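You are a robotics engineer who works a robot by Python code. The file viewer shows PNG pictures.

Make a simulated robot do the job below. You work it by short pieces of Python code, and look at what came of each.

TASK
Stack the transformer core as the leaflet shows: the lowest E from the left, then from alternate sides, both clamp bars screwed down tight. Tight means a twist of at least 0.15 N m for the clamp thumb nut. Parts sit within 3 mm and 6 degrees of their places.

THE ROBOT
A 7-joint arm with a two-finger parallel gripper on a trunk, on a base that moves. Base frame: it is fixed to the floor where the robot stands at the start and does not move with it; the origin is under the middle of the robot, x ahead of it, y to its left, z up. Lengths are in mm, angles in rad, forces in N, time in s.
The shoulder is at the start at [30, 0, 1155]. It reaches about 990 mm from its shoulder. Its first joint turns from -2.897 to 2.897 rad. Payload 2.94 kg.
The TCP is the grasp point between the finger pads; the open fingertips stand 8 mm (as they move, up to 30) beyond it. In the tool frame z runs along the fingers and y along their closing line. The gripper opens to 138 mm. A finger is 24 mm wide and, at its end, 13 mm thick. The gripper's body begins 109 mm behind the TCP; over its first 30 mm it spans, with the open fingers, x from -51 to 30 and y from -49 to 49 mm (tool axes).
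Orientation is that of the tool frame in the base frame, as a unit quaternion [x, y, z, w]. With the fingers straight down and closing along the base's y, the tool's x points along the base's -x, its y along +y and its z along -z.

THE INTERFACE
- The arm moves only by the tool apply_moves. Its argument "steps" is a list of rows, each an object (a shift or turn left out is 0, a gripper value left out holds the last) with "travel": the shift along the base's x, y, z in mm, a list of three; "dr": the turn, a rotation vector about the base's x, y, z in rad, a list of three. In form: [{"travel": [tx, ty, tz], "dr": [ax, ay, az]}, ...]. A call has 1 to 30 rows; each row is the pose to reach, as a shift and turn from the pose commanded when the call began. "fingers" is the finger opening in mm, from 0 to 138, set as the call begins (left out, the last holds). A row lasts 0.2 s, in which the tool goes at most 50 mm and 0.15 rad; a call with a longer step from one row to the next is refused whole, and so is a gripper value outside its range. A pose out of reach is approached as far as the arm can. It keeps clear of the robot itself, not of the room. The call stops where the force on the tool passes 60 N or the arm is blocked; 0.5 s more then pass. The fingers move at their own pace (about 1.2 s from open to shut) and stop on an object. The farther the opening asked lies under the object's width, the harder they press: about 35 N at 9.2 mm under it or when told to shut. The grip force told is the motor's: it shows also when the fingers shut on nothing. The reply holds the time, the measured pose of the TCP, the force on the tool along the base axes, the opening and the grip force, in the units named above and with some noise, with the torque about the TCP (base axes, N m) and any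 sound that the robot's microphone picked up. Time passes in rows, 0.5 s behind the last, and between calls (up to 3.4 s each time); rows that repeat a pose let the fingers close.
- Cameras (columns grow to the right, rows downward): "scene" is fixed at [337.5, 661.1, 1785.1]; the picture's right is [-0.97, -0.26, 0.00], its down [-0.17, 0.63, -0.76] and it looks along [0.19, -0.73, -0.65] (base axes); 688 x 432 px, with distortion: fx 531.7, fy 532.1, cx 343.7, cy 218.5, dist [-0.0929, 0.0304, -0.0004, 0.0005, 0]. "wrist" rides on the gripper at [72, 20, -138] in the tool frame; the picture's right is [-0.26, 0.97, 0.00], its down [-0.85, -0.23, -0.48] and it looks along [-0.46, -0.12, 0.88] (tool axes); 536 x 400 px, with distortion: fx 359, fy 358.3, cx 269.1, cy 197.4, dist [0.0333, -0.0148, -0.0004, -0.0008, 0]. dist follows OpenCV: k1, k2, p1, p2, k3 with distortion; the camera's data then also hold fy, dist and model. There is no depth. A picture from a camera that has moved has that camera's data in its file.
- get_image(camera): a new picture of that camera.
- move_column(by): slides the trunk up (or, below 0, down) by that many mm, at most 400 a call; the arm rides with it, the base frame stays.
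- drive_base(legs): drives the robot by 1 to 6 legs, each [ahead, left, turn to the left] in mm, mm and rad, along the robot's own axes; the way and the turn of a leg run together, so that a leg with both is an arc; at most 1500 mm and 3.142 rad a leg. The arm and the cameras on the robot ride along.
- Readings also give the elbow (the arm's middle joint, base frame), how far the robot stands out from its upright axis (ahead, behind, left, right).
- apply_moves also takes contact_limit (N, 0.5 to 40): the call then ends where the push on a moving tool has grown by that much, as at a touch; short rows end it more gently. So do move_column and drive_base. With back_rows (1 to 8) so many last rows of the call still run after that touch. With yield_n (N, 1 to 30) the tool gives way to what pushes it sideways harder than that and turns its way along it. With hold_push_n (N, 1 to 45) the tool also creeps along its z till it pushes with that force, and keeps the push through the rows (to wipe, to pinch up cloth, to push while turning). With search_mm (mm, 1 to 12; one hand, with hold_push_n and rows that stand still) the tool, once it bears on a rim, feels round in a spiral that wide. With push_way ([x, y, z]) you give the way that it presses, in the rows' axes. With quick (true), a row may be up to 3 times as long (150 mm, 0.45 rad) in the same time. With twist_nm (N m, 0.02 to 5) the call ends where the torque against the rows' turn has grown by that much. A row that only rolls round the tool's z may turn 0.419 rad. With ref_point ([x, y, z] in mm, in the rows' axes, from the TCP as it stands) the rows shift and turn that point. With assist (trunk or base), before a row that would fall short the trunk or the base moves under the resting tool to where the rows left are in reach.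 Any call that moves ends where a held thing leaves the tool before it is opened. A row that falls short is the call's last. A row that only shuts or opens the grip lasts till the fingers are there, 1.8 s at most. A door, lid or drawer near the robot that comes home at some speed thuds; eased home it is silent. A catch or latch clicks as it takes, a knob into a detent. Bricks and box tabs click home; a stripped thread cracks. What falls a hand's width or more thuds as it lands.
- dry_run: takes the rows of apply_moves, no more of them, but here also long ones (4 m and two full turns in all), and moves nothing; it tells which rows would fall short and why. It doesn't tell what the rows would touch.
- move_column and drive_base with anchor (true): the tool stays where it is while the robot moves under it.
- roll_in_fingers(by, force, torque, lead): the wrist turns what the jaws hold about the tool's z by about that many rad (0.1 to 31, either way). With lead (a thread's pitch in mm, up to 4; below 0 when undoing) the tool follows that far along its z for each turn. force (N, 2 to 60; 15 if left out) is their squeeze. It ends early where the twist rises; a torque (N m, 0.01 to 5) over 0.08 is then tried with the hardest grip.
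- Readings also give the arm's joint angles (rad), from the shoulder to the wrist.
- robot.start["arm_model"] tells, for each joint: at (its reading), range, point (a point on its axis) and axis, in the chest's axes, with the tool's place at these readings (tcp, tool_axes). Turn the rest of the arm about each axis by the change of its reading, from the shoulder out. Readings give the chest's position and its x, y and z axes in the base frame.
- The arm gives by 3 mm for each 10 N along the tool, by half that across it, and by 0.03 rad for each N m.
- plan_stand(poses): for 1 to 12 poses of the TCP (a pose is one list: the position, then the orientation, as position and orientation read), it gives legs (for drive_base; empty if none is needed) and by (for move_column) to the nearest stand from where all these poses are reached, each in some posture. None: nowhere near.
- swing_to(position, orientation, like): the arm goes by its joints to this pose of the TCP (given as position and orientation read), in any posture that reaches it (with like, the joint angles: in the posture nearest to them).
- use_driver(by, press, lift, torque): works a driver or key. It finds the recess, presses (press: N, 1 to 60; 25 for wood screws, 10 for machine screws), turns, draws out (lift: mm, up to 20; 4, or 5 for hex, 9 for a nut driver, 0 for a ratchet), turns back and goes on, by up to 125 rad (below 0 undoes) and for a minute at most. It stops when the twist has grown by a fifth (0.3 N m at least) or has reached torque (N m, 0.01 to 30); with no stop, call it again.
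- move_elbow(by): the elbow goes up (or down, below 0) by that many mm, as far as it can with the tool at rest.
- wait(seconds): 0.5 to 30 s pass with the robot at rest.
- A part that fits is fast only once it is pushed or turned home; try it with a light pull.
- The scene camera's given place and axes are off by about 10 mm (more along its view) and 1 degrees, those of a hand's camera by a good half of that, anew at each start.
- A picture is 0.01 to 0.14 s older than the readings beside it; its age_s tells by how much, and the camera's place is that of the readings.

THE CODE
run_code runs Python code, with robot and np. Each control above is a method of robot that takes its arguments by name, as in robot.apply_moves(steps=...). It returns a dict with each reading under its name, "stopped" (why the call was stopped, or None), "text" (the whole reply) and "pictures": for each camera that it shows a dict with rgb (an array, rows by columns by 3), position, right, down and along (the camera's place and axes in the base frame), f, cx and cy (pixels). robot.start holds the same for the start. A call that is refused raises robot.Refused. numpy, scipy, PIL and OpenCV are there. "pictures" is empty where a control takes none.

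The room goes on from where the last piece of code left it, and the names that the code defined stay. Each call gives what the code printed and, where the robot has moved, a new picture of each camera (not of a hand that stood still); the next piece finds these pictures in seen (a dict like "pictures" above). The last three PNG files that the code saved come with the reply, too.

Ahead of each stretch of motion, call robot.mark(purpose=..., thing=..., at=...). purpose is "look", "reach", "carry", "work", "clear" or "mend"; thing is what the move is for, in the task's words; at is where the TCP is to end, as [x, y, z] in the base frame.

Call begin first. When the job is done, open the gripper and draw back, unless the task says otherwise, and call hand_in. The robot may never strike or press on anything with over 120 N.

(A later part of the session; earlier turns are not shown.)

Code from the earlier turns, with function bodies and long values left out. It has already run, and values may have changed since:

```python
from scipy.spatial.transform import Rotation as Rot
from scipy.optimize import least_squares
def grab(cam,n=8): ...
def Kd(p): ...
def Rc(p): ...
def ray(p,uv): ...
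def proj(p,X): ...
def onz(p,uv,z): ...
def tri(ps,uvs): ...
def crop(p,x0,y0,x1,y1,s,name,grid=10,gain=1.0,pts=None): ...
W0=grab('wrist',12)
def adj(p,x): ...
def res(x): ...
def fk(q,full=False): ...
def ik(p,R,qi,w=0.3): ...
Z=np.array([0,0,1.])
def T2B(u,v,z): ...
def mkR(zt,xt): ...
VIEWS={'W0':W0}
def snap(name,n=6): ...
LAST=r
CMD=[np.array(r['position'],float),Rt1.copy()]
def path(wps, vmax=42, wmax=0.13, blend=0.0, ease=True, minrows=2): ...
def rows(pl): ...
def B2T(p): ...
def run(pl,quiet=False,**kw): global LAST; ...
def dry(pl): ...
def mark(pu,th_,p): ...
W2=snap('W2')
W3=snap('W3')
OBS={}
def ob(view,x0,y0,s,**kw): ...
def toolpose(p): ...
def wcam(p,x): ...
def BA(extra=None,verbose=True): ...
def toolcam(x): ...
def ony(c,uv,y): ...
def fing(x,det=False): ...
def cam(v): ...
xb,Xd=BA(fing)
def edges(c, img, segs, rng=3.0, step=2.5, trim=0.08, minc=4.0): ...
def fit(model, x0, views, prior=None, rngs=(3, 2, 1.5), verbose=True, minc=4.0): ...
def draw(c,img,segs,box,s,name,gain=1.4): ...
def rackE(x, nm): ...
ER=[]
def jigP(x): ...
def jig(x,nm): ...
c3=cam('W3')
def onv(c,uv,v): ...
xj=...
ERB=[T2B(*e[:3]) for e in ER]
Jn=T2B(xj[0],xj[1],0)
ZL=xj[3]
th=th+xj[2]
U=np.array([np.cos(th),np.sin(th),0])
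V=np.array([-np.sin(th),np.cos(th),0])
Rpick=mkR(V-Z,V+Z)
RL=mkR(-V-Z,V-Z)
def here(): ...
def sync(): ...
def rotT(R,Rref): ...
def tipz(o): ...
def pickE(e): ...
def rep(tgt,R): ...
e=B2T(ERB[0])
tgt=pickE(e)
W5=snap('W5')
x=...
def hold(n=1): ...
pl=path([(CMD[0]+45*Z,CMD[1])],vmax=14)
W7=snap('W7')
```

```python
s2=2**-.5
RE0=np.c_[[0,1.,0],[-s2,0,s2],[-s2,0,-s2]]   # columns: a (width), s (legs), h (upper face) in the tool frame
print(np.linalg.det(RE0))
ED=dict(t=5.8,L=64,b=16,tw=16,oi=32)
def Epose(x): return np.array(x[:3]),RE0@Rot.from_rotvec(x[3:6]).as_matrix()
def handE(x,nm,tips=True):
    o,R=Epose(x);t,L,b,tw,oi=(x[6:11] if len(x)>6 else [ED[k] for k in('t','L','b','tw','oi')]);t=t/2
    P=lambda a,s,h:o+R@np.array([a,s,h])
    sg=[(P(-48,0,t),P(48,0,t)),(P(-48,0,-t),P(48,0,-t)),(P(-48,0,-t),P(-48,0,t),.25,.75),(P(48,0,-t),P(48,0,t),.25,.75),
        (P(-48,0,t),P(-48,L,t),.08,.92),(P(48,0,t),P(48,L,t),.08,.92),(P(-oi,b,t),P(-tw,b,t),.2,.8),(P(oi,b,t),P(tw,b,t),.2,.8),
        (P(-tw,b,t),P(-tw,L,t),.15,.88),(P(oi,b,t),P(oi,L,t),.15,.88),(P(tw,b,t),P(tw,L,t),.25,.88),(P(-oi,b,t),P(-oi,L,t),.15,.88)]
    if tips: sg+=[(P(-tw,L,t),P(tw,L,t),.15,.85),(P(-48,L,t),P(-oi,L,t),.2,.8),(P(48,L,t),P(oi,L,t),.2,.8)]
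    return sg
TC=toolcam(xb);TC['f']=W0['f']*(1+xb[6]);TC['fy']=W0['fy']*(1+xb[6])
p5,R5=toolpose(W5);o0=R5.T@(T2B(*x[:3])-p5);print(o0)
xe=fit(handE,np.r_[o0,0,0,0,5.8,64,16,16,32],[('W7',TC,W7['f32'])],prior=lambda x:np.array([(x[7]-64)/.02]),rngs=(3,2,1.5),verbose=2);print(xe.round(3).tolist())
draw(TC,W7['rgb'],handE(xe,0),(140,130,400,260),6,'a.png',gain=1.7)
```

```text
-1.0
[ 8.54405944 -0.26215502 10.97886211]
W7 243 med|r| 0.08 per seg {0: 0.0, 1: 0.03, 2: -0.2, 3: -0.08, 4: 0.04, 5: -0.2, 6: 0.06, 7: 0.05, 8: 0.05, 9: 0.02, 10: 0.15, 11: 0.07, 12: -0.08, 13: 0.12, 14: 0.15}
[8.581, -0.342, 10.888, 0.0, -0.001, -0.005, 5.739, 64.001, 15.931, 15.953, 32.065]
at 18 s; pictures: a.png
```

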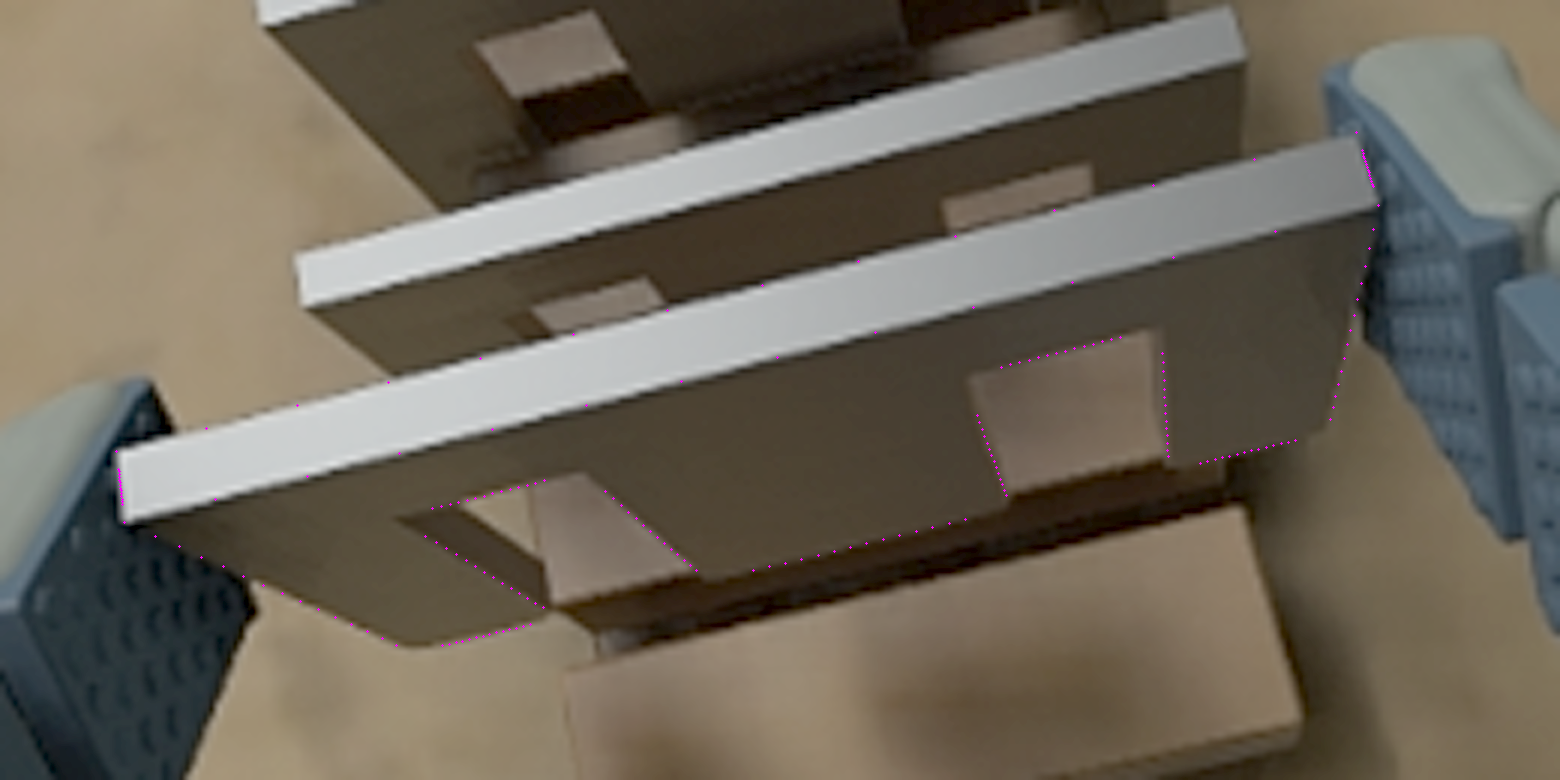

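```python
RE0=np.c_[[0,-1.,0],[-s2,0,s2],[-s2,0,-s2]]
def measE(W,x0=None,verbose=1,tips=True):
    x=fit(lambda x,n:handE(x,n,tips),x0 if x0 is not None else [8.6,-.3,10.9,0,0,0],[('E',TC,W['f32'])],prior=lambda x:np.r_[x[3:6]/.05],rngs=(3,2,1.5),verbose=verbose);return x
ED['t']=5.74
xe=measE(W7);print(xe.round(4).tolist())
def Eworld(side,pitch=0.): # side=+1: comes from the left
    s=-side*V*np.cos(pitch)-Z*np.sin(pitch);h=Z*np.cos(pitch)-side*V*np.sin(pitch);return np.c_[np.cross(s,h),s,h]
def toolforE(xe,side,back,hb,du=0.,pitch=0.):
    o,R=Epose(xe);Rt=Eworld(side,pitch)@R.T;return T2B(du,side*back,ZL+hb+ED['t']/2)-Rt@o,Rt
def lean(deg): # swing about U; -45 is the pick attitude, +45 the left one
    a=np.radians(deg);return mkR(-V*np.sin(a)-Z*np.cos(a),V*np.cos(a)-Z*np.sin(a))
tgt,Rt=toolforE(xe,1,109,4);print(B2T(tgt),rotT(Rt,RL))
wps=[(T2B(225,-320,975),lean(-43)),(T2B(110,-200,1040),lean(-22)),(T2B(25,0,1045),lean(15)),(T2B(0,125,985),lean(41)),(tgt,Rt)]
pl=path(wps,blend=1);print(len(pl));dry(pl)
o,R=Epose(xe)
for p,Rr in pl: print(B2T(p).round(),B2T(p+Rr@(o+R@[0,64,0])).round())
```

```text
E 244 med|r| 0.08 per seg 
[8.5959, -0.3214, 10.86, -0.0001, 0.0009, 0.0047]
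[3.41110631e-01 1.10600694e+02 9.21557477e+02] [-0.0001  0.0009 -0.0047]
18
every row is in reach
[ 239. -323.  953.] [ 239. -311.  887.]
[ 221. -318.  979.] [ 221. -308.  913.]
[ 196. -302. 1000.] [ 196. -297.  933.]
[ 166. -276. 1018.] [ 166. -277.  951.]
[ 138. -244. 1032.] [ 138. -250.  965.]
[ 115. -210. 1039.] [ 115. -222.  973.]
[  99. -176. 1041.] [  99. -194.  977.]
[  84. -139. 1043.] [  84. -165.  981.]
[  68. -101. 1044.] [  68. -134.  985.]
[  52.  -63. 1044.] [  52. -103.  990.]
[  36.  -27. 1045.] [ 36. -72. 996.]
[  22.    8. 1045.] [  22.  -43. 1001.]
[  11.   51. 1036.] [ 11.  -5. 999.]
[   4.   93. 1019.] [  4.  33. 989.]
[  0. 121. 996.] [  0.  58. 974.]
[ -0. 124. 969.] [ -0.  59. 952.]
[ -0. 117. 937.] [ -0.  52. 923.]
[  0. 111. 922.] [  0.  45. 908.]
at 18 s; pictures: scene, wrist
```

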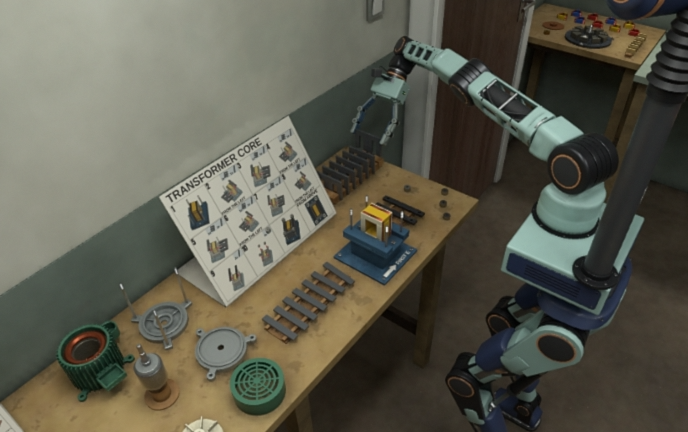

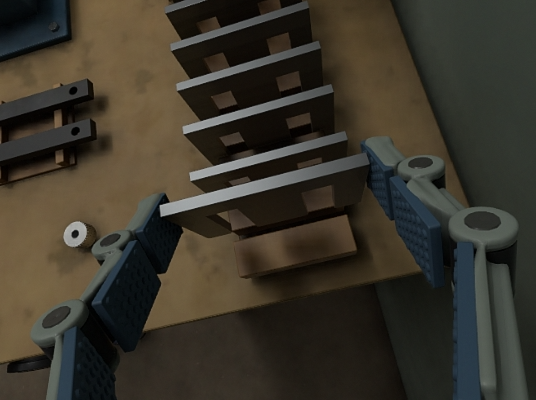

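```python
mark('carry','E lamination 1',tgt);run(pl);rep(tgt,Rt);W8=snap('W8')
crop(W8,0,0,536,400,3,'a.png',gain=1.5,grid=20)
```

```text
t 21.9 stop None T [  1.5 107.2 923.4] err [ 1.2 -3.4  1.8] [ 0.     0.002 -0.002] F [-0.4  0.7 -2.1] tq [0.05, -0.05, 0.0] open 95.7 34.0 q [-1.42  1.37 -1.13  1.16  0.48  1.6   2.05] chest [92.1, -314.3, 1154.5]
["joints allow a turn about the tool's z of: [1.222, -5.76]"]
off [ 0.97 -3.58  1.73] [ 0.0017 -0.0005  0.0013]
at 22 s; pictures: scene, wrist, a.png
```

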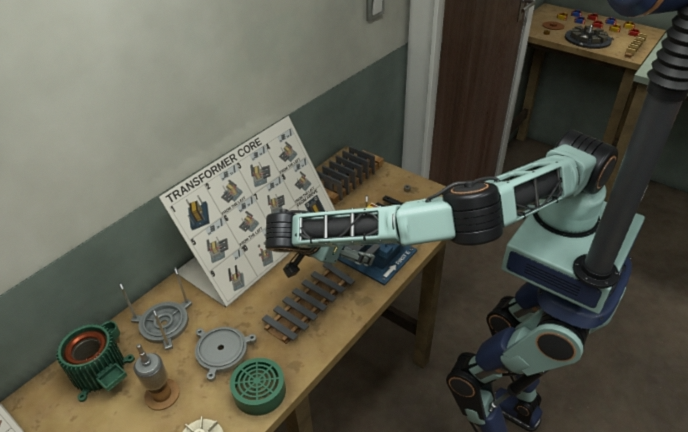

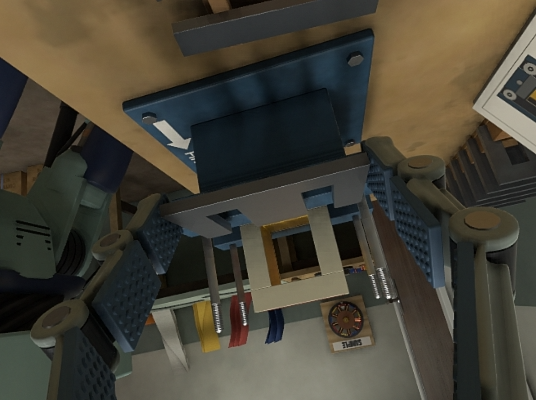

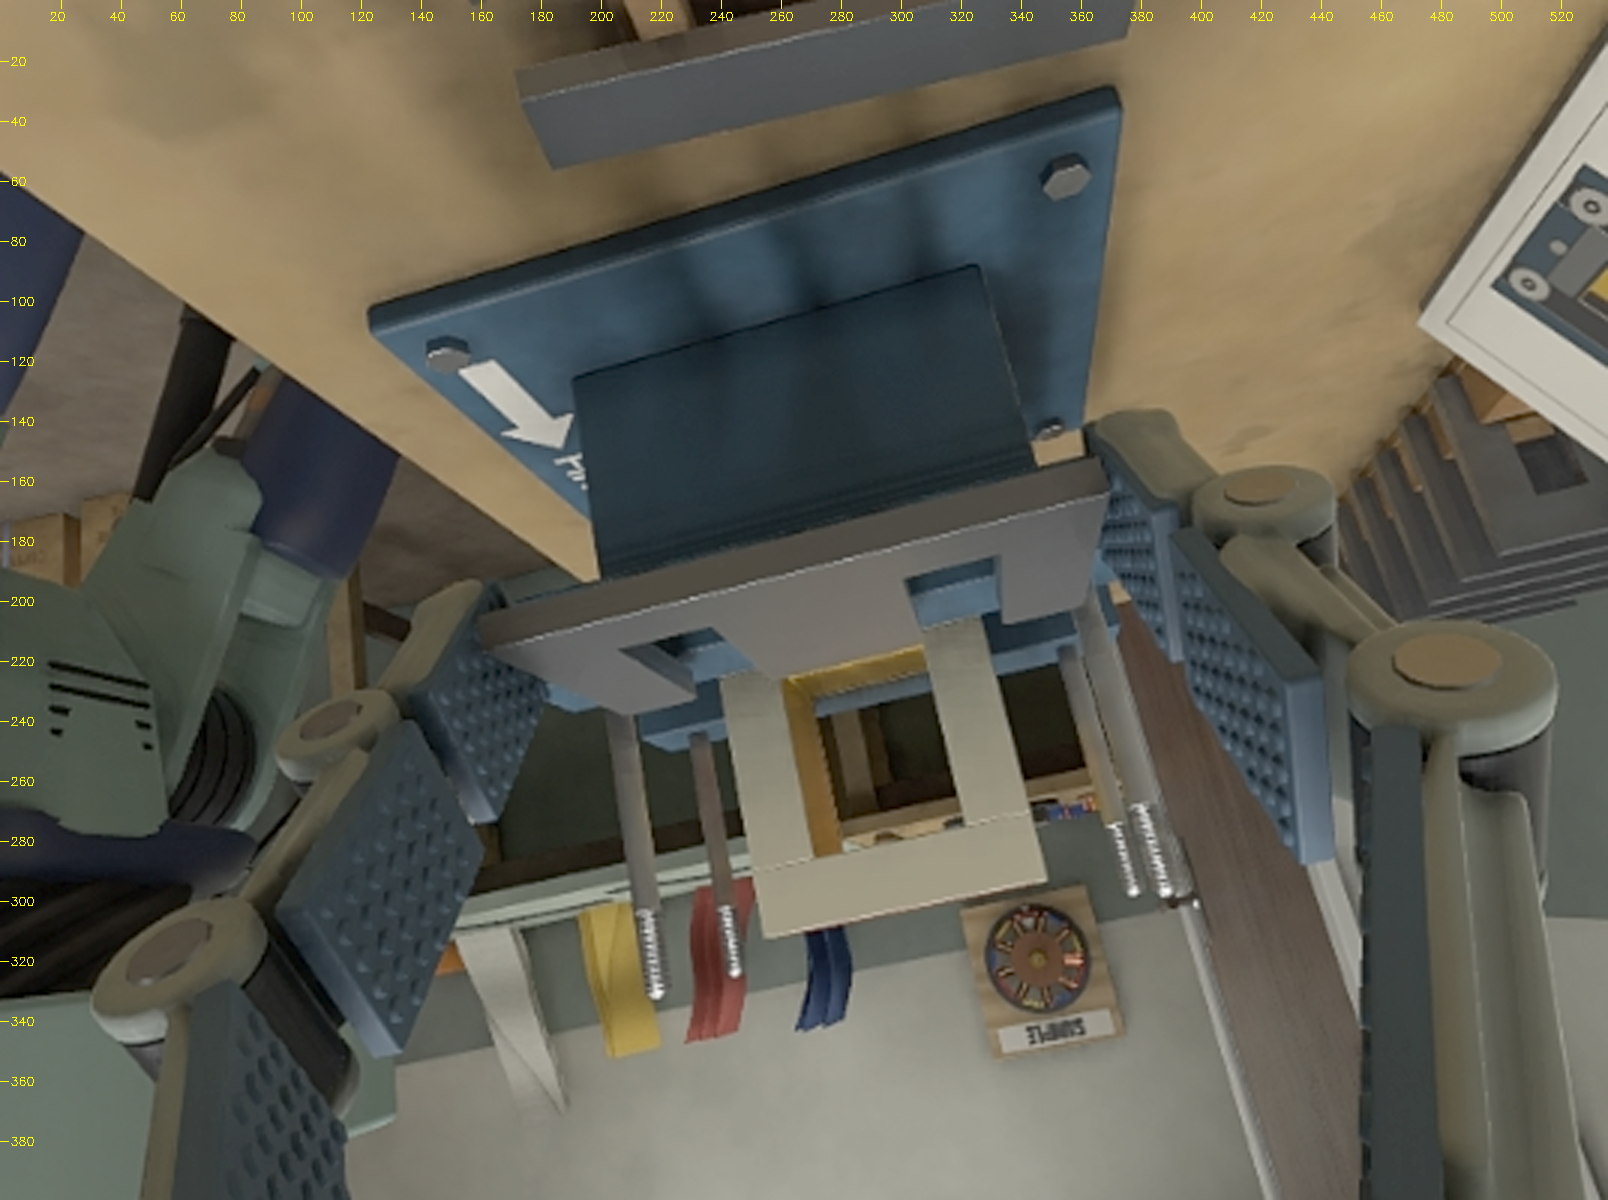

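```python
xe8=measE(W8,xe,verbose=2);print(xe8.round(4).tolist())
JD=dict(li=24,lo=49.4,ll=65.5,bw=30.5,bv=22.5,bh=58.4,ww=16.5,wh=44.6,su=52,sv=32,sr=3,sh=65.6,qu=50,qv=35,qz=-75.5)
JK=list(JD)
def Pj(a,b,h): return T2B(a,b,ZL+h)
def stud(c,a,b,r,h0,h1):
    A,B=Pj(a,b,h0),Pj(a,b,h1);d=A-c['position'];n=np.cross(d,Z);n/=np.linalg.norm(n)
    return [(A+r*n,B+r*n,0,1),(A-r*n,B-r*n,0,1)]
def jigside(D,c,side,h0=8):
    b=side*D['bv'];bw,bh,ww,wh=D['bw'],D['bh'],D['ww'],D['wh'];P=Pj
    sg=[(P(-bw,b,h0),P(-bw,b,bh-2),0,1),(P(bw,b,h0),P(bw,b,bh-2),0,1),(P(-bw,b,bh),P(bw,b,bh)),(P(-ww,b,wh),P(ww,b,wh),.1,.9)]
    if h0<wh-5: sg+=[(P(-ww,b,h0),P(-ww,b,wh-2),0,1),(P(ww,b,h0),P(ww,b,wh-2),0,1)]
    if h0<40:
        for a in(-1,1): sg+=stud(c,a*D['su'],side*D['sv'],D['sr'],h0+2,44)
    q=side*D['qv'];qu,qz=D['qu'],D['qz']
    sg+=[(P(-qu,q,qz),P(qu,q,qz)),(P(-qu,q,qz+3),P(-qu,q,-25),0,1),(P(qu,q,qz+3),P(qu,q,-25),0,1)]
    return sg
c8=cam('W8')
print(B2T(onz(c8,[(190.7,126),(326,87.7)],825.5)).round(1),B2T(onz(c3,[(206.5,181),(303.5,156.5)],825.5)).round(1))
print(onv(c8,[(254.5,312),(348.7,292.8),(270.7,285),(321.3,274.3)],22.5).round(1))
draw(c8,W8['rgb'],jigside(JD,c8,1),(160,70,420,350),5,'a.png',gain=1.5)
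```

```text
E 240 med|r| 0.17 per seg {0: -0.09, 1: 0.07, 2: -0.25, 3: -0.01, 4: -0.06, 5: 0.02, 6: 0.36, 7: -0.43, 8: 0.08, 9: 0.07, 10: -0.12, 11: 0.06, 12: 0.96, 13: -0.22, 14: 0.21}
[8.7595, -0.2188, 10.8736, 0.0057, -0.0, -0.0]
[[-50.6  31.5 825.5]
 [ 49.2  31.6 825.5]] [[-48.1 -39.1 825.5]
 [ 50.2 -38.9 825.5]]
[[-30.6  22.5 961. ]
 [ 29.1  22.5 961.4]
 [-17.2  22.5 947. ]
 [ 15.6  22.5 947.3]]
at 22 s; pictures: a.png
```

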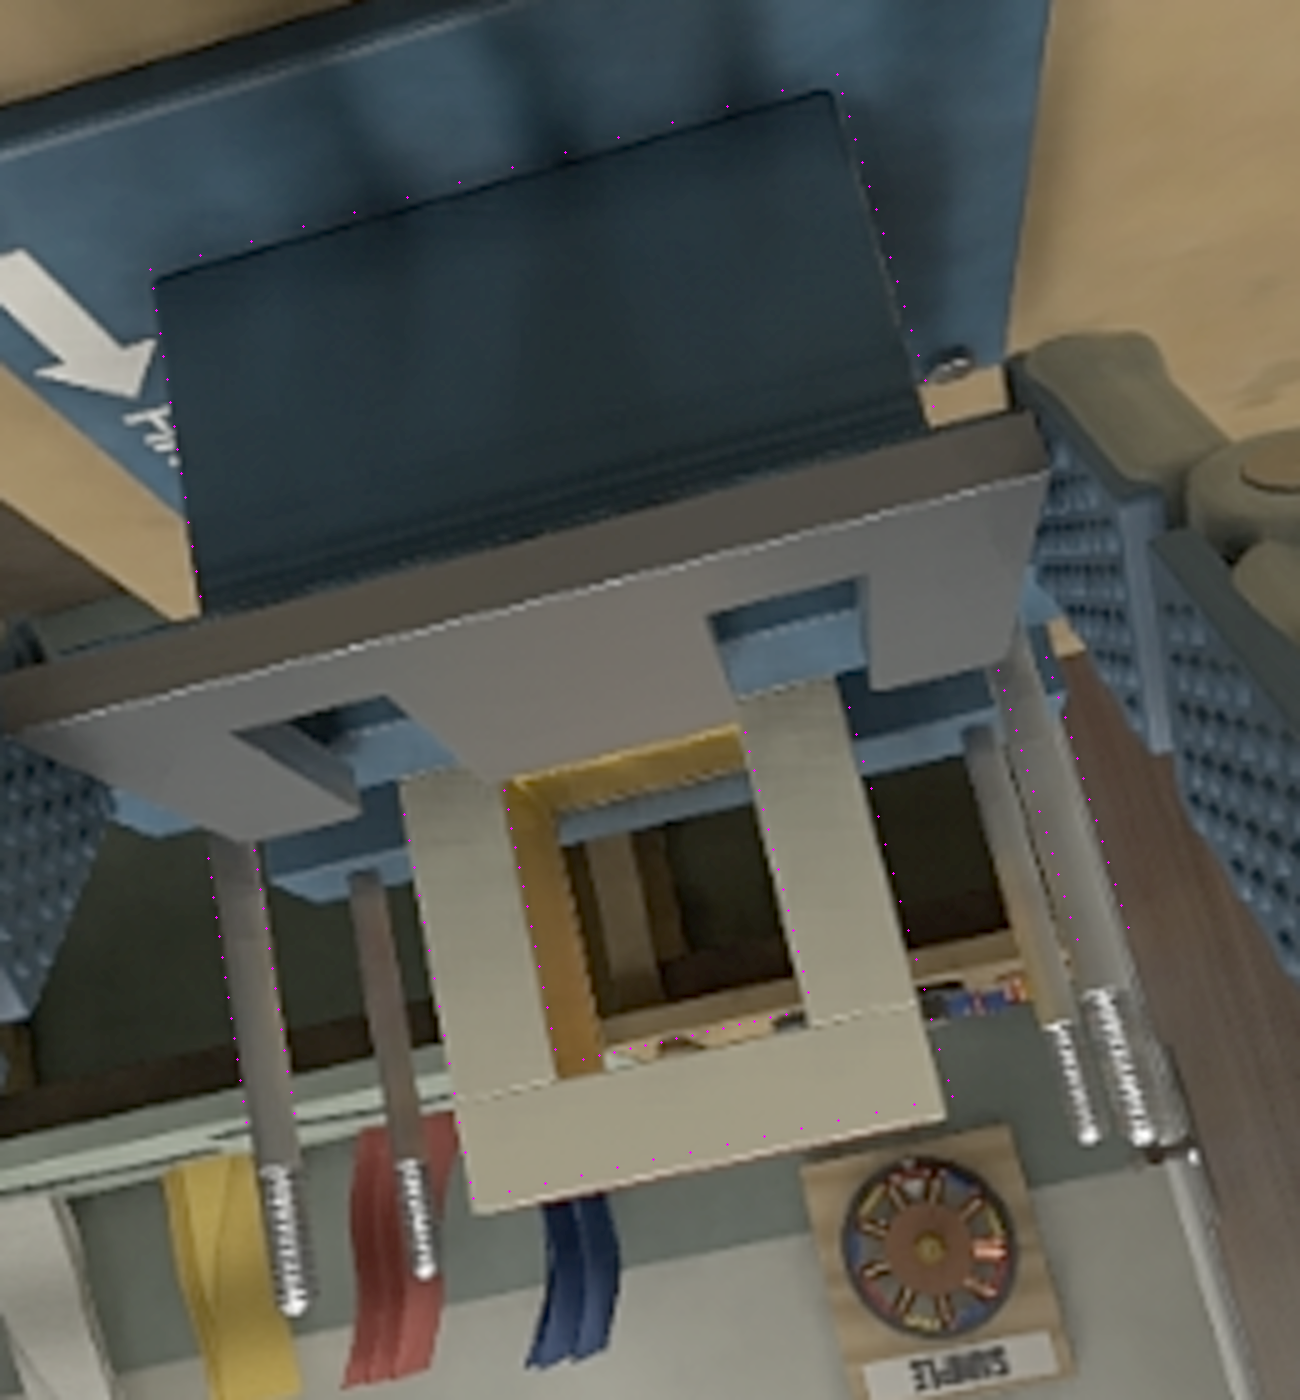

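```python
def shiftcam(c,d):
    q=dict(c);R=Rot.from_rotvec(d[3]*U+d[4]*V+d[5]*Z).as_matrix();q['position']=c['position']+d[0]*U+d[1]*V+d[2]*Z
    q['right'],q['down'],q['along']=Rc(c)@R.T;return q
def jigtop(D,c):
    P=Pj;li,lo,ll,bw,bv,bh=[D[k] for k in('li','lo','ll','bw','bv','bh')]
    sg=[(P(-bw,-bv,bh),P(bw,-bv,bh)),(P(-bw,bv,bh),P(bw,bv,bh)),(P(-ll,-lo,0),P(ll,-lo,0)),(P(-ll,lo,0),P(ll,lo,0)),(P(-ll,-lo,0),P(-ll,-li,0),.15,.85),(P(-ll,lo,0),P(-ll,li,0),.15,.85),(P(-ll,li,0),P(-30,li,0)),(P(ll,-lo,0),P(ll,-li,0),.1,.45),(P(ll,lo,0),P(ll,li,0),.1,.35),
          (P(-bw,-bv,bh),P(-bw,bv,bh),.1,.9),(P(bw,-bv,bh),P(bw,bv,bh),.1,.9),(P(-bw,-bv,0),P(-bw,-bv,bh)),(P(-bw,bv,0),P(-bw,bv,bh))]
    for b in(-1,1): sg+=stud(c,D['su'],b*D['sv'],D['sr'],22,44)
    return sg
def jig3(D,c):
    P=Pj;li,lo,ll,bw,bv,bh,ww,wh=[D[k] for k in('li','lo','ll','bw','bv','bh','ww','wh')]
    sg=[(P(-bw,-bv,bh),P(bw,-bv,bh)),(P(-bw,bv,bh),P(bw,bv,bh)),(P(-ll,-lo,0),P(ll,-lo,0)),(P(-ll,-lo,0),P(-ll,-li,0),.15,.85),(P(ll,-lo,0),P(ll,-li,0),.15,.85),(P(ll,lo,0),P(ll,li,0),.15,.85),(P(ll,li,0),P(45,li,0)),
          (P(-bw,-bv,0),P(-bw,-bv,bh),.1,.7),(P(-ww,-bv,0),P(-ww,-bv,wh),.15,.9),(P(ww,-bv,0),P(ww,-bv,wh),.15,.9),(P(-ww,-bv,wh),P(ww,-bv,wh)),(P(-bw,-bv,bh),P(-bw,bv,bh),.2,.9),(P(bw,-bv,bh),P(bw,bv,bh),.1,.9),(P(-D['qu'],-D['qv'],D['qz']),P(D['qu'],-D['qv'],D['qz']),.05,.5)]
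    return sg+stud(c,-D['su'],-D['sv'],D['sr'],22,44)+stud(c,D['su'],-D['sv'],D['sr'],5,44)+stud(c,-D['su'],D['sv'],D['sr'],22,44)
STUDPX={'W2':{(-1,-1):OBS['studNR_top']['W2'],(-1,1):OBS['studNL_top']['W2'],(1,-1):OBS['studFR_top']['W2'],(1,1):OBS['studFL_top']['W2']},'W3':{(-1,-1):OBS['studNR_top']['W3'],(-1,1):OBS['studNL_top']['W3'],(1,-1):OBS['studFR_top']['W3']}}
vn=['W2','W3','W8'];C0={v:cam(v) for v in vn};n=len(JK)
cf={v:(lambda x,i=i,v=v:shiftcam(C0[v],x[n+6*i:n+6*i+6])) for i,v in enumerate(vn)}
def mod(x,nm):
    D=dict(zip(JK,x));return {'W2':jigtop,'W3':jig3,'W8':lambda D,c:jigside(D,c,1)}[nm](D,C0[nm])
def pri(x):
    D=dict(zip(JK,x));r=[(D['su']-52)/.01,(D['sv']-32)/.01,(D['qz']+75.5)/1]
    for i in range(3): r+=list(x[n+6*i:n+6*i+3]/3)+list(x[n+6*i+3:n+6*i+6]/.003)
    for v in STUDPX:
        for (a,b),uv in STUDPX[v].items(): r+=list((proj(cf[v](x),Pj(a*52,b*32,D['sh']))[0]-uv)/.1)
    return np.array(r)
x0=np.r_[list(JD.values()),np.zeros(12),.7,3.3,-1.7,0,0,0];x0[JK.index('qv')]=36;x0[JK.index('qu')]=50
x=fit(mod,x0,[(v,cf[v],VIEWS[v]['f32']) for v in vn],prior=pri,verbose=2,minc=3)
print(dict(zip(JK,x.round(2).tolist())));print(x[n:].reshape(3,6).round(4));print(pri(x).round(1))
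draw(cf['W8'](x),W8['rgb'],mod(x,'W8'),(160,70,420,350),5,'a.png',gain=1.5);xjj=x
```

```text
W2 291 med|r| 0.1 per seg {0: 0.04, 1: -0.02, 2: -0.01, 3: 0.03, 4: 0.04, 5: 0.01, 6: -0.01, 7: 0.07, 8: 0.16, 9: -0.08, 10: 0.06, 11: 0.1, 12: 0.08, 13: 0.29, 14: -0.2, 15: 0.24, 16: -0.05}
W3 305 med|r| 0.08 per seg {0: -0.01, 1: 0.01, 2: 0.0, 3: 0.06, 4: 0.94, 5: -0.1, 6: 0.03, 7: -0.09, 8: -1.03, 9: -0.25, 10: 0.1, 11: -0.23, 12: 0.27, 13: 0.0, 14: 0.26, 15: 0.08, 16: -0.19, 17: -0.14, 18: 0.05, 19: -0.04}
W8 315 med|r| 0.16 per seg {0: -0.24, 1: 0.11, 2: -0.02, 3: 0.1, 4: -0.15, 5: -0.15, 6: 0.1, 7: 0.42, 8: -1.17, 9: 1.13, 10: 0.0, 11: 0.01, 12: 0.25}
{'li': 24.05, 'lo': 49.56, 'll': 65.82, 'bw': 30.39, 'bv': 22.72, 'bh': 58.13, 'ww': 16.47, 'wh': 44.28, 'su': 51.83, 'sv': 32.0, 'sr': 2.9, 'sh': 65.42, 'qu': 49.31, 'qv': 39.19, 'qz': -75.85}
[[-3.6000e-02  3.1670e-01  1.2671e+00 -1.6000e-03  2.3000e-03  6.0000e-04]
 [ 9.2780e-01 -1.7121e+00 -1.3170e+00  7.0000e-03  4.4000e-03  6.0000e-04]
 [ 3.2489e+00  2.2497e+00 -2.2117e+00  1.8000e-03  5.3000e-03 -9.2000e-03]]
[-17.4   0.   -0.3  -0.    0.1   0.4  -0.5   0.8   0.2   0.3  -0.6  -0.4
   2.3   1.5   0.2   1.1   0.7  -0.7   0.6   1.8  -3.1   5.5   4.9   0.2
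  -0.1   1.6  -0.    0.8  -1.9   0.9  -0.1  -0.2  -0.1   0.3  -4.7]
at 22 s; pictures: a.png
```

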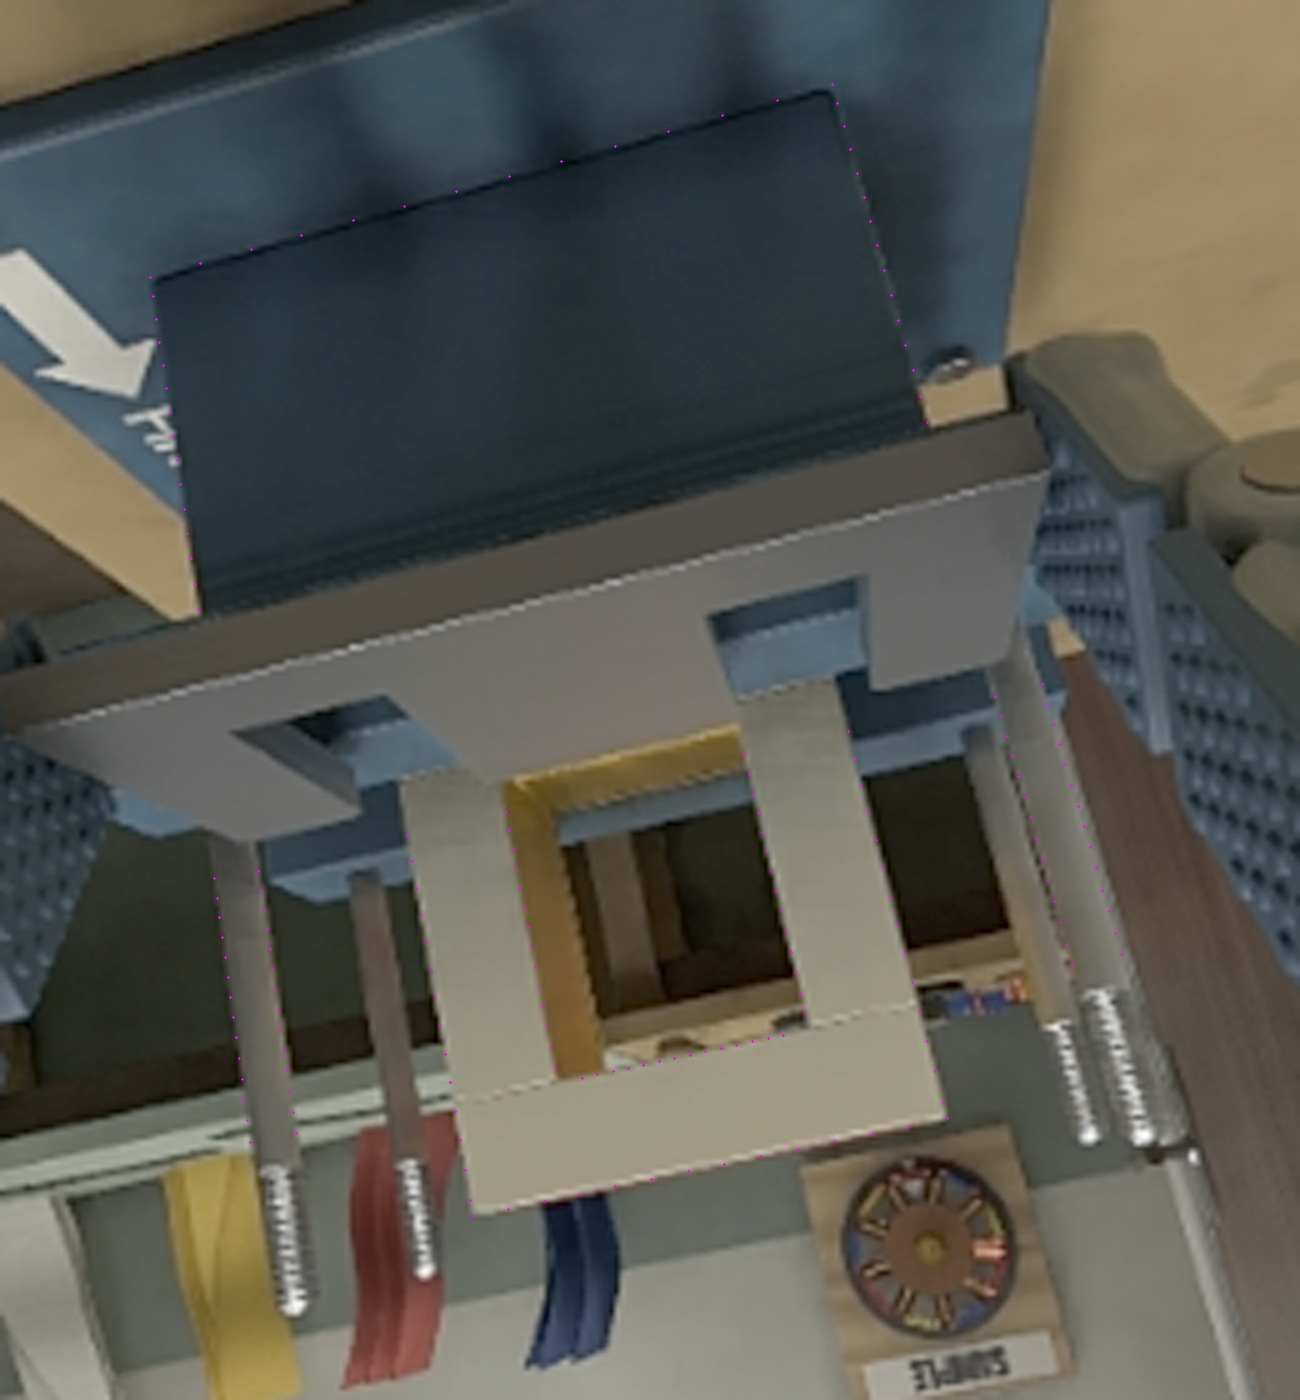

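```python
def fit(model,x0,views,prior=None,rngs=(3,2,1.5),verbose=True,minc=4.,sig=.3):
    x=np.array(x0,float)
    for rng in rngs:
        E=[]
        for nm,c,img in views:
            cc=c(x) if callable(c) else c;e=edges(cc,img,model(x,nm),rng=rng,minc=minc)
            E.append((np.array([a[0] for a in e],int),np.array([a[1] for a in e]),np.array([a[2] for a in e]),np.array([a[3] for a in e])))
        def res(x,det=False):
            r=[]
            for (nm,c,img),(I,T,P,N) in zip(views,E):
                if len(I)==0: r.append(np.zeros(0));continue
                cc=c(x) if callable(c) else c;sg=model(x,nm);A=np.array([s[0] for s in sg],float)[I];B=np.array([s[1] for s in sg],float)[I]
                r.append(((proj(cc,A+T[:,None]*(B-A))-P)*N).sum(1))
            if det: return r
            k=max(sig,rng/5);a=np.concatenate(r)/k;a=np.sign(a)*np.sqrt(np.log1p(a*a))*k/sig*.5
            return np.r_[a,prior(x)] if prior is not None else a
        o=least_squares(res,x,x_scale='jac');x=o.x
    if verbose:
        for (nm,c,img),(I,T,P,N),r in zip(views,E,res(x,True)):
            print(nm,len(I),'med|r|',np.median(np.abs(r)).round(2),{int(i):round(float(np.median(r[I==i])),2) for i in np.unique(I)} if verbose>1 else '')
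    return x
def jigside(D,c,side,h0=8):
    b=side*D['bv'];bw,bh,ww,wh=D['bw'],D['bh'],D['ww'],D['wh'];P=Pj
    sg=[(P(-bw,b,h0),P(-bw,b,bh-2),0,1),(P(bw,b,h0),P(bw,b,bh-2),0,1),(P(-bw,b,bh),P(bw,b,bh)),(P(-ww,b,wh),P(ww,b,wh),.1,.9)]
    if h0<wh-5: sg+=[(P(-ww,b,h0),P(-ww,b,wh-2),0,1),(P(ww,b,h0),P(ww,b,wh-2),0,1),(P(-side*ww,-b,h0),P(-side*ww,-b,wh-4),0,1)]
    if h0<40:
        sg+=stud(c,-side*D['su'],side*D['sv'],D['sr'],h0+2,44)+stud(c,-side*D['su'],-side*D['sv'],D['sr'],h0+2,44)+stud(c,side*D['su'],side*D['sv'],D['sr'],h0+2,44)
    q=side*D['qv'];qu,qz=D['qu'],D['qz']
    sg+=[(P(-qu,q,qz),P(qu,q,qz)),(P(-qu,q,qz+3),P(-qu,q,-25),0,1),(P(qu,q,qz+3),P(qu,q,-25),0,1)]
    return sg
x0=xjj.copy();x0[JK.index('su')]=52;x0[-6:]=[1,2.2,-2,0,0,0]
x=fit(mod,x0,[(v,cf[v],VIEWS[v]['f32']) for v in vn],prior=pri,verbose=2,minc=3)
print(dict(zip(JK,x.round(2).tolist())));print(x[n:].reshape(3,6).round(4));print(pri(x).round(1))
draw(cf['W8'](x),W8['rgb'],mod(x,'W8'),(160,70,420,350),5,'a.png',gain=1.5);xjj=x
def toolfromcam(c):
    Rt=Rc(c).T@Rc(TC);return c['position']-Rt@TC['position'],Rt
def Estate(xe,pt,Rt,side):
    o,R=Epose(xe);f=lambda a,s,h:B2T(pt+Rt@(o+R@np.array([a,s,h])))-[0,0,ZL];t=ED['t']/2
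    print('back',f(0,0,-t).round(2),'tip',f(0,64,-t).round(2),'tip corners h',f(-48,64,-t)[2].round(2),f(48,64,-t)[2].round(2),'rot',rotT(Rt@R,Eworld(side)))
pt,Rt=toolfromcam(cf['W8'](x));Estate(xe,pt,Rt,1);Estate(xe8,pt,Rt,1);print(B2T(pt)-B2T(CMD[0]),rotT(Rt,CMD[1]))
```

```text
W2 294 med|r| 0.14 {0: 0.19, 1: 0.11, 2: -0.03, 3: -0.06, 4: -0.07, 5: 0.03, 6: -0.06, 7: -0.12, 8: 0.24, 9: -0.13, 10: 0.11, 11: 0.22, 12: 0.12, 13: 0.44, 14: -0.1, 15: 0.38, 16: 0.0}
W3 301 med|r| 0.09 {0: -0.01, 1: 0.01, 2: -0.03, 3: 0.12, 4: 0.52, 5: 0.15, 6: -0.08, 7: -0.05, 8: -1.03, 9: -0.25, 10: 0.11, 11: -0.24, 12: 0.16, 13: -0.0, 14: 0.08, 15: -0.14, 16: -0.1, 17: -0.13, 18: -0.07, 19: -0.22}
W8 365 med|r| 0.19 {0: -0.52, 1: 0.17, 2: -0.01, 3: 0.12, 4: -0.22, 5: -0.35, 6: -0.05, 7: 0.06, 8: 0.35, 9: 0.12, 10: 0.22, 11: -0.28, 12: 1.07, 13: -0.01, 14: 0.05, 15: 0.47}
{'li': 24.0, 'lo': 49.52, 'll': 65.68, 'bw': 30.36, 'bv': 22.67, 'bh': 58.29, 'ww': 16.56, 'wh': 44.39, 'su': 52.0, 'sv': 32.0, 'sr': 2.92, 'sh': 65.45, 'qu': 49.29, 'qv': 39.48, 'qz': -75.89}
[[ 2.7060e-01  7.7020e-01  9.6480e-01 -3.6000e-03  2.5000e-03  1.1000e-03]
 [ 1.0101e+00 -1.2122e+00 -6.8540e-01  4.7000e-03  3.3000e-03  2.0000e-03]
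 [ 2.0180e+00  3.0227e+00 -2.0911e+00  1.4000e-03  3.0000e-03 -4.4000e-03]]
[-0.2  0.  -0.4  0.1  0.3  0.3 -1.2  0.8  0.4  0.3 -0.4 -0.2  1.6  1.1
  0.7  0.7  1.  -0.7  0.5  1.  -1.5  2.3  2.3 -0.3 -2.3 -1.   0.4  0.2
 -0.3  1.   0.6 -0.1 -0.9 -0.1 -0.2]
back [  2.17 108.65   3.5 ] tip [ 1.97 44.65  3.3 ] tip corners h 3.19 3.42 rot [ 0.003   0.0025 -0.0031]
back [  2.27 108.73   3.37] tip [ 1.77 44.74  3.55] tip corners h 3.39 3.71 rot [-0.0028  0.0034 -0.0079]
[ 2.21600986 -0.40646309 -0.49741203] [ 0.003   0.0025 -0.0031]
at 22 s; pictures: a.png
```

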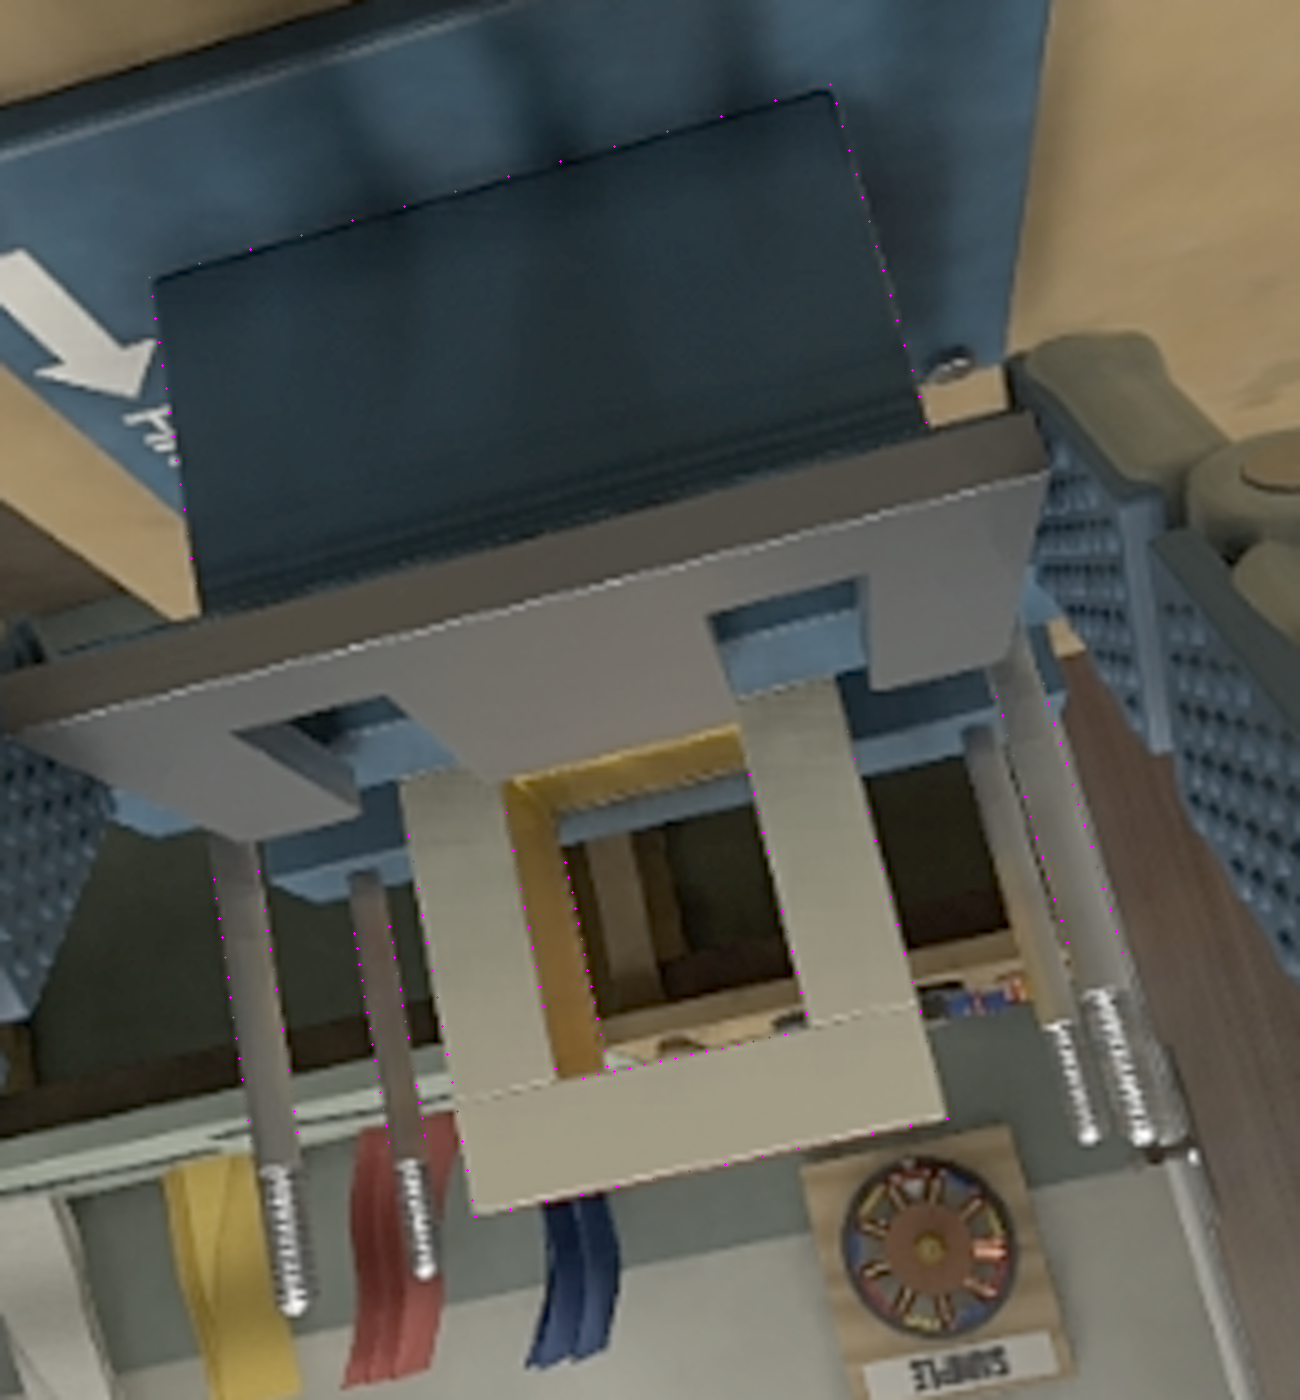

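```python
JD.update(dict(zip(JK,xjj[:n])));JD['su']=52;JD['sv']=32
def run(pl,quiet=False,**kw):
    global LAST
    off=here()[0]-CMD[0]
    while pl:
        k=len(pl) if len(pl)<=30 else (len(pl)+1)//2
        part,pl=pl[:k],pl[k:]
        r=robot.apply_moves(steps=rows(part),**kw);LAST=r
        if r['stopped'] or 'yield_n' in kw or 'hold_push_n' in kw:
            h=here();CMD[0]=h[0]-off
            if 'yield_n' in kw or Rot.from_matrix(part[-1][1]@CMD[1].T).magnitude()>.01: CMD[1]=h[1]
            if r['stopped']: break
        else: CMD[0],CMD[1]=np.array(part[-1][0]),np.array(part[-1][1])
    if not quiet:
        F=np.array(r['wrist_force']);e=Rot.from_matrix(Rot.from_quat(r['orientation']).as_matrix()@CMD[1].T).as_rotvec()
        print('t',r['clock'],'stop',r['stopped'],'cmd',B2T(CMD[0]).round(1),'read-cmd',(B2T(r['position'])-B2T(CMD[0])).round(1),'F',np.round([F@U,F@V,F@Z],1),'tq',r['torque'],'open',r['opening'],r['gripper_force'],'q',np.round(r['joint angles'],2).tolist())
        ex=[l for l in r['text'].split('\n') if l.split(':')[0] not in('clock','position','orientation','wrist_force','torque','opening','gripper_force','joint angles','elbow','trunk travel left (down, up)','robot x, y, heading','stands out','chest position','chest axes',"joints allow a turn about the tool's z of")]
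        if ex: print(ex)
    return r
def dT(u,v,z): return u*U+v*V+z*Z
def camat(p,R):
    q=dict(TC);q['position']=p+R@TC['position'];q['right'],q['down'],q['along']=Rc(TC)@R.T;return q
def locate(W,model,guess,verbose=1,rngs=(4,2,1.5),sp=3,sr=.003):
    c=camat(guess,toolpose(W)[1]);cfn=lambda x:shiftcam(c,x)
    x=fit(lambda x,nm:model(c),np.zeros(6),[('jig',cfn,W['f32'])],prior=lambda x:np.r_[x[:3]/sp,x[3:]/sr],rngs=rngs,verbose=verbose,minc=3)
    return toolfromcam(cfn(x))+(cfn(x),)
p0=CMD[0].copy();R0=CMD[1].copy()
pl=[(p0+dT(-1.5,-3,-.8),R0),(p0+dT(-1.85,-6.5,-1.6),R0)]+[(p0+dT(-1.85,-6.5-4.4*k,-1.9),R0) for k in range(1,9)]
mark('carry','E lamination 1',pl[-1][0]);run(pl,contact_limit=4);W9=snap('W9')
pt,Rt,c9=locate(W9,lambda c:jigside(JD,c,1,12),CMD[0]+dT(2.2,-.4,-.5),2);Estate(xe,pt,Rt,1)
draw(c9,W9['rgb'],jigside(JD,c9,1,12),(120,60,460,380),4,'a.png',gain=1.5)
```

```text
t 24.4 stop None cmd [ -1.5  68.9 919.7] read-cmd [ 0.9 -0.6  1.3] F [ 0.4 -0.5 -2.3] tq [0.03, -0.02, 0.0] open 95.7 34.0 q [-1.46, 1.34, -1.13, 1.34, 0.46, 1.49, 1.99]
jig 420 med|r| 0.15 {0: -0.46, 1: 0.4, 2: 0.01, 3: 0.15, 4: -0.12, 5: -0.12, 6: 0.09, 7: -0.02, 8: 0.53, 9: 0.04, 10: 0.06, 11: -0.06, 12: 0.01, 13: -0.05, 14: -0.05, 15: 0.82}
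back [ 0.13 69.81  0.49] tip [-0.12  5.81  0.37] tip corners h 0.2 0.53 rot [ 0.0019  0.0034 -0.0038]
at 24 s; pictures: scene, wrist, a.png
```

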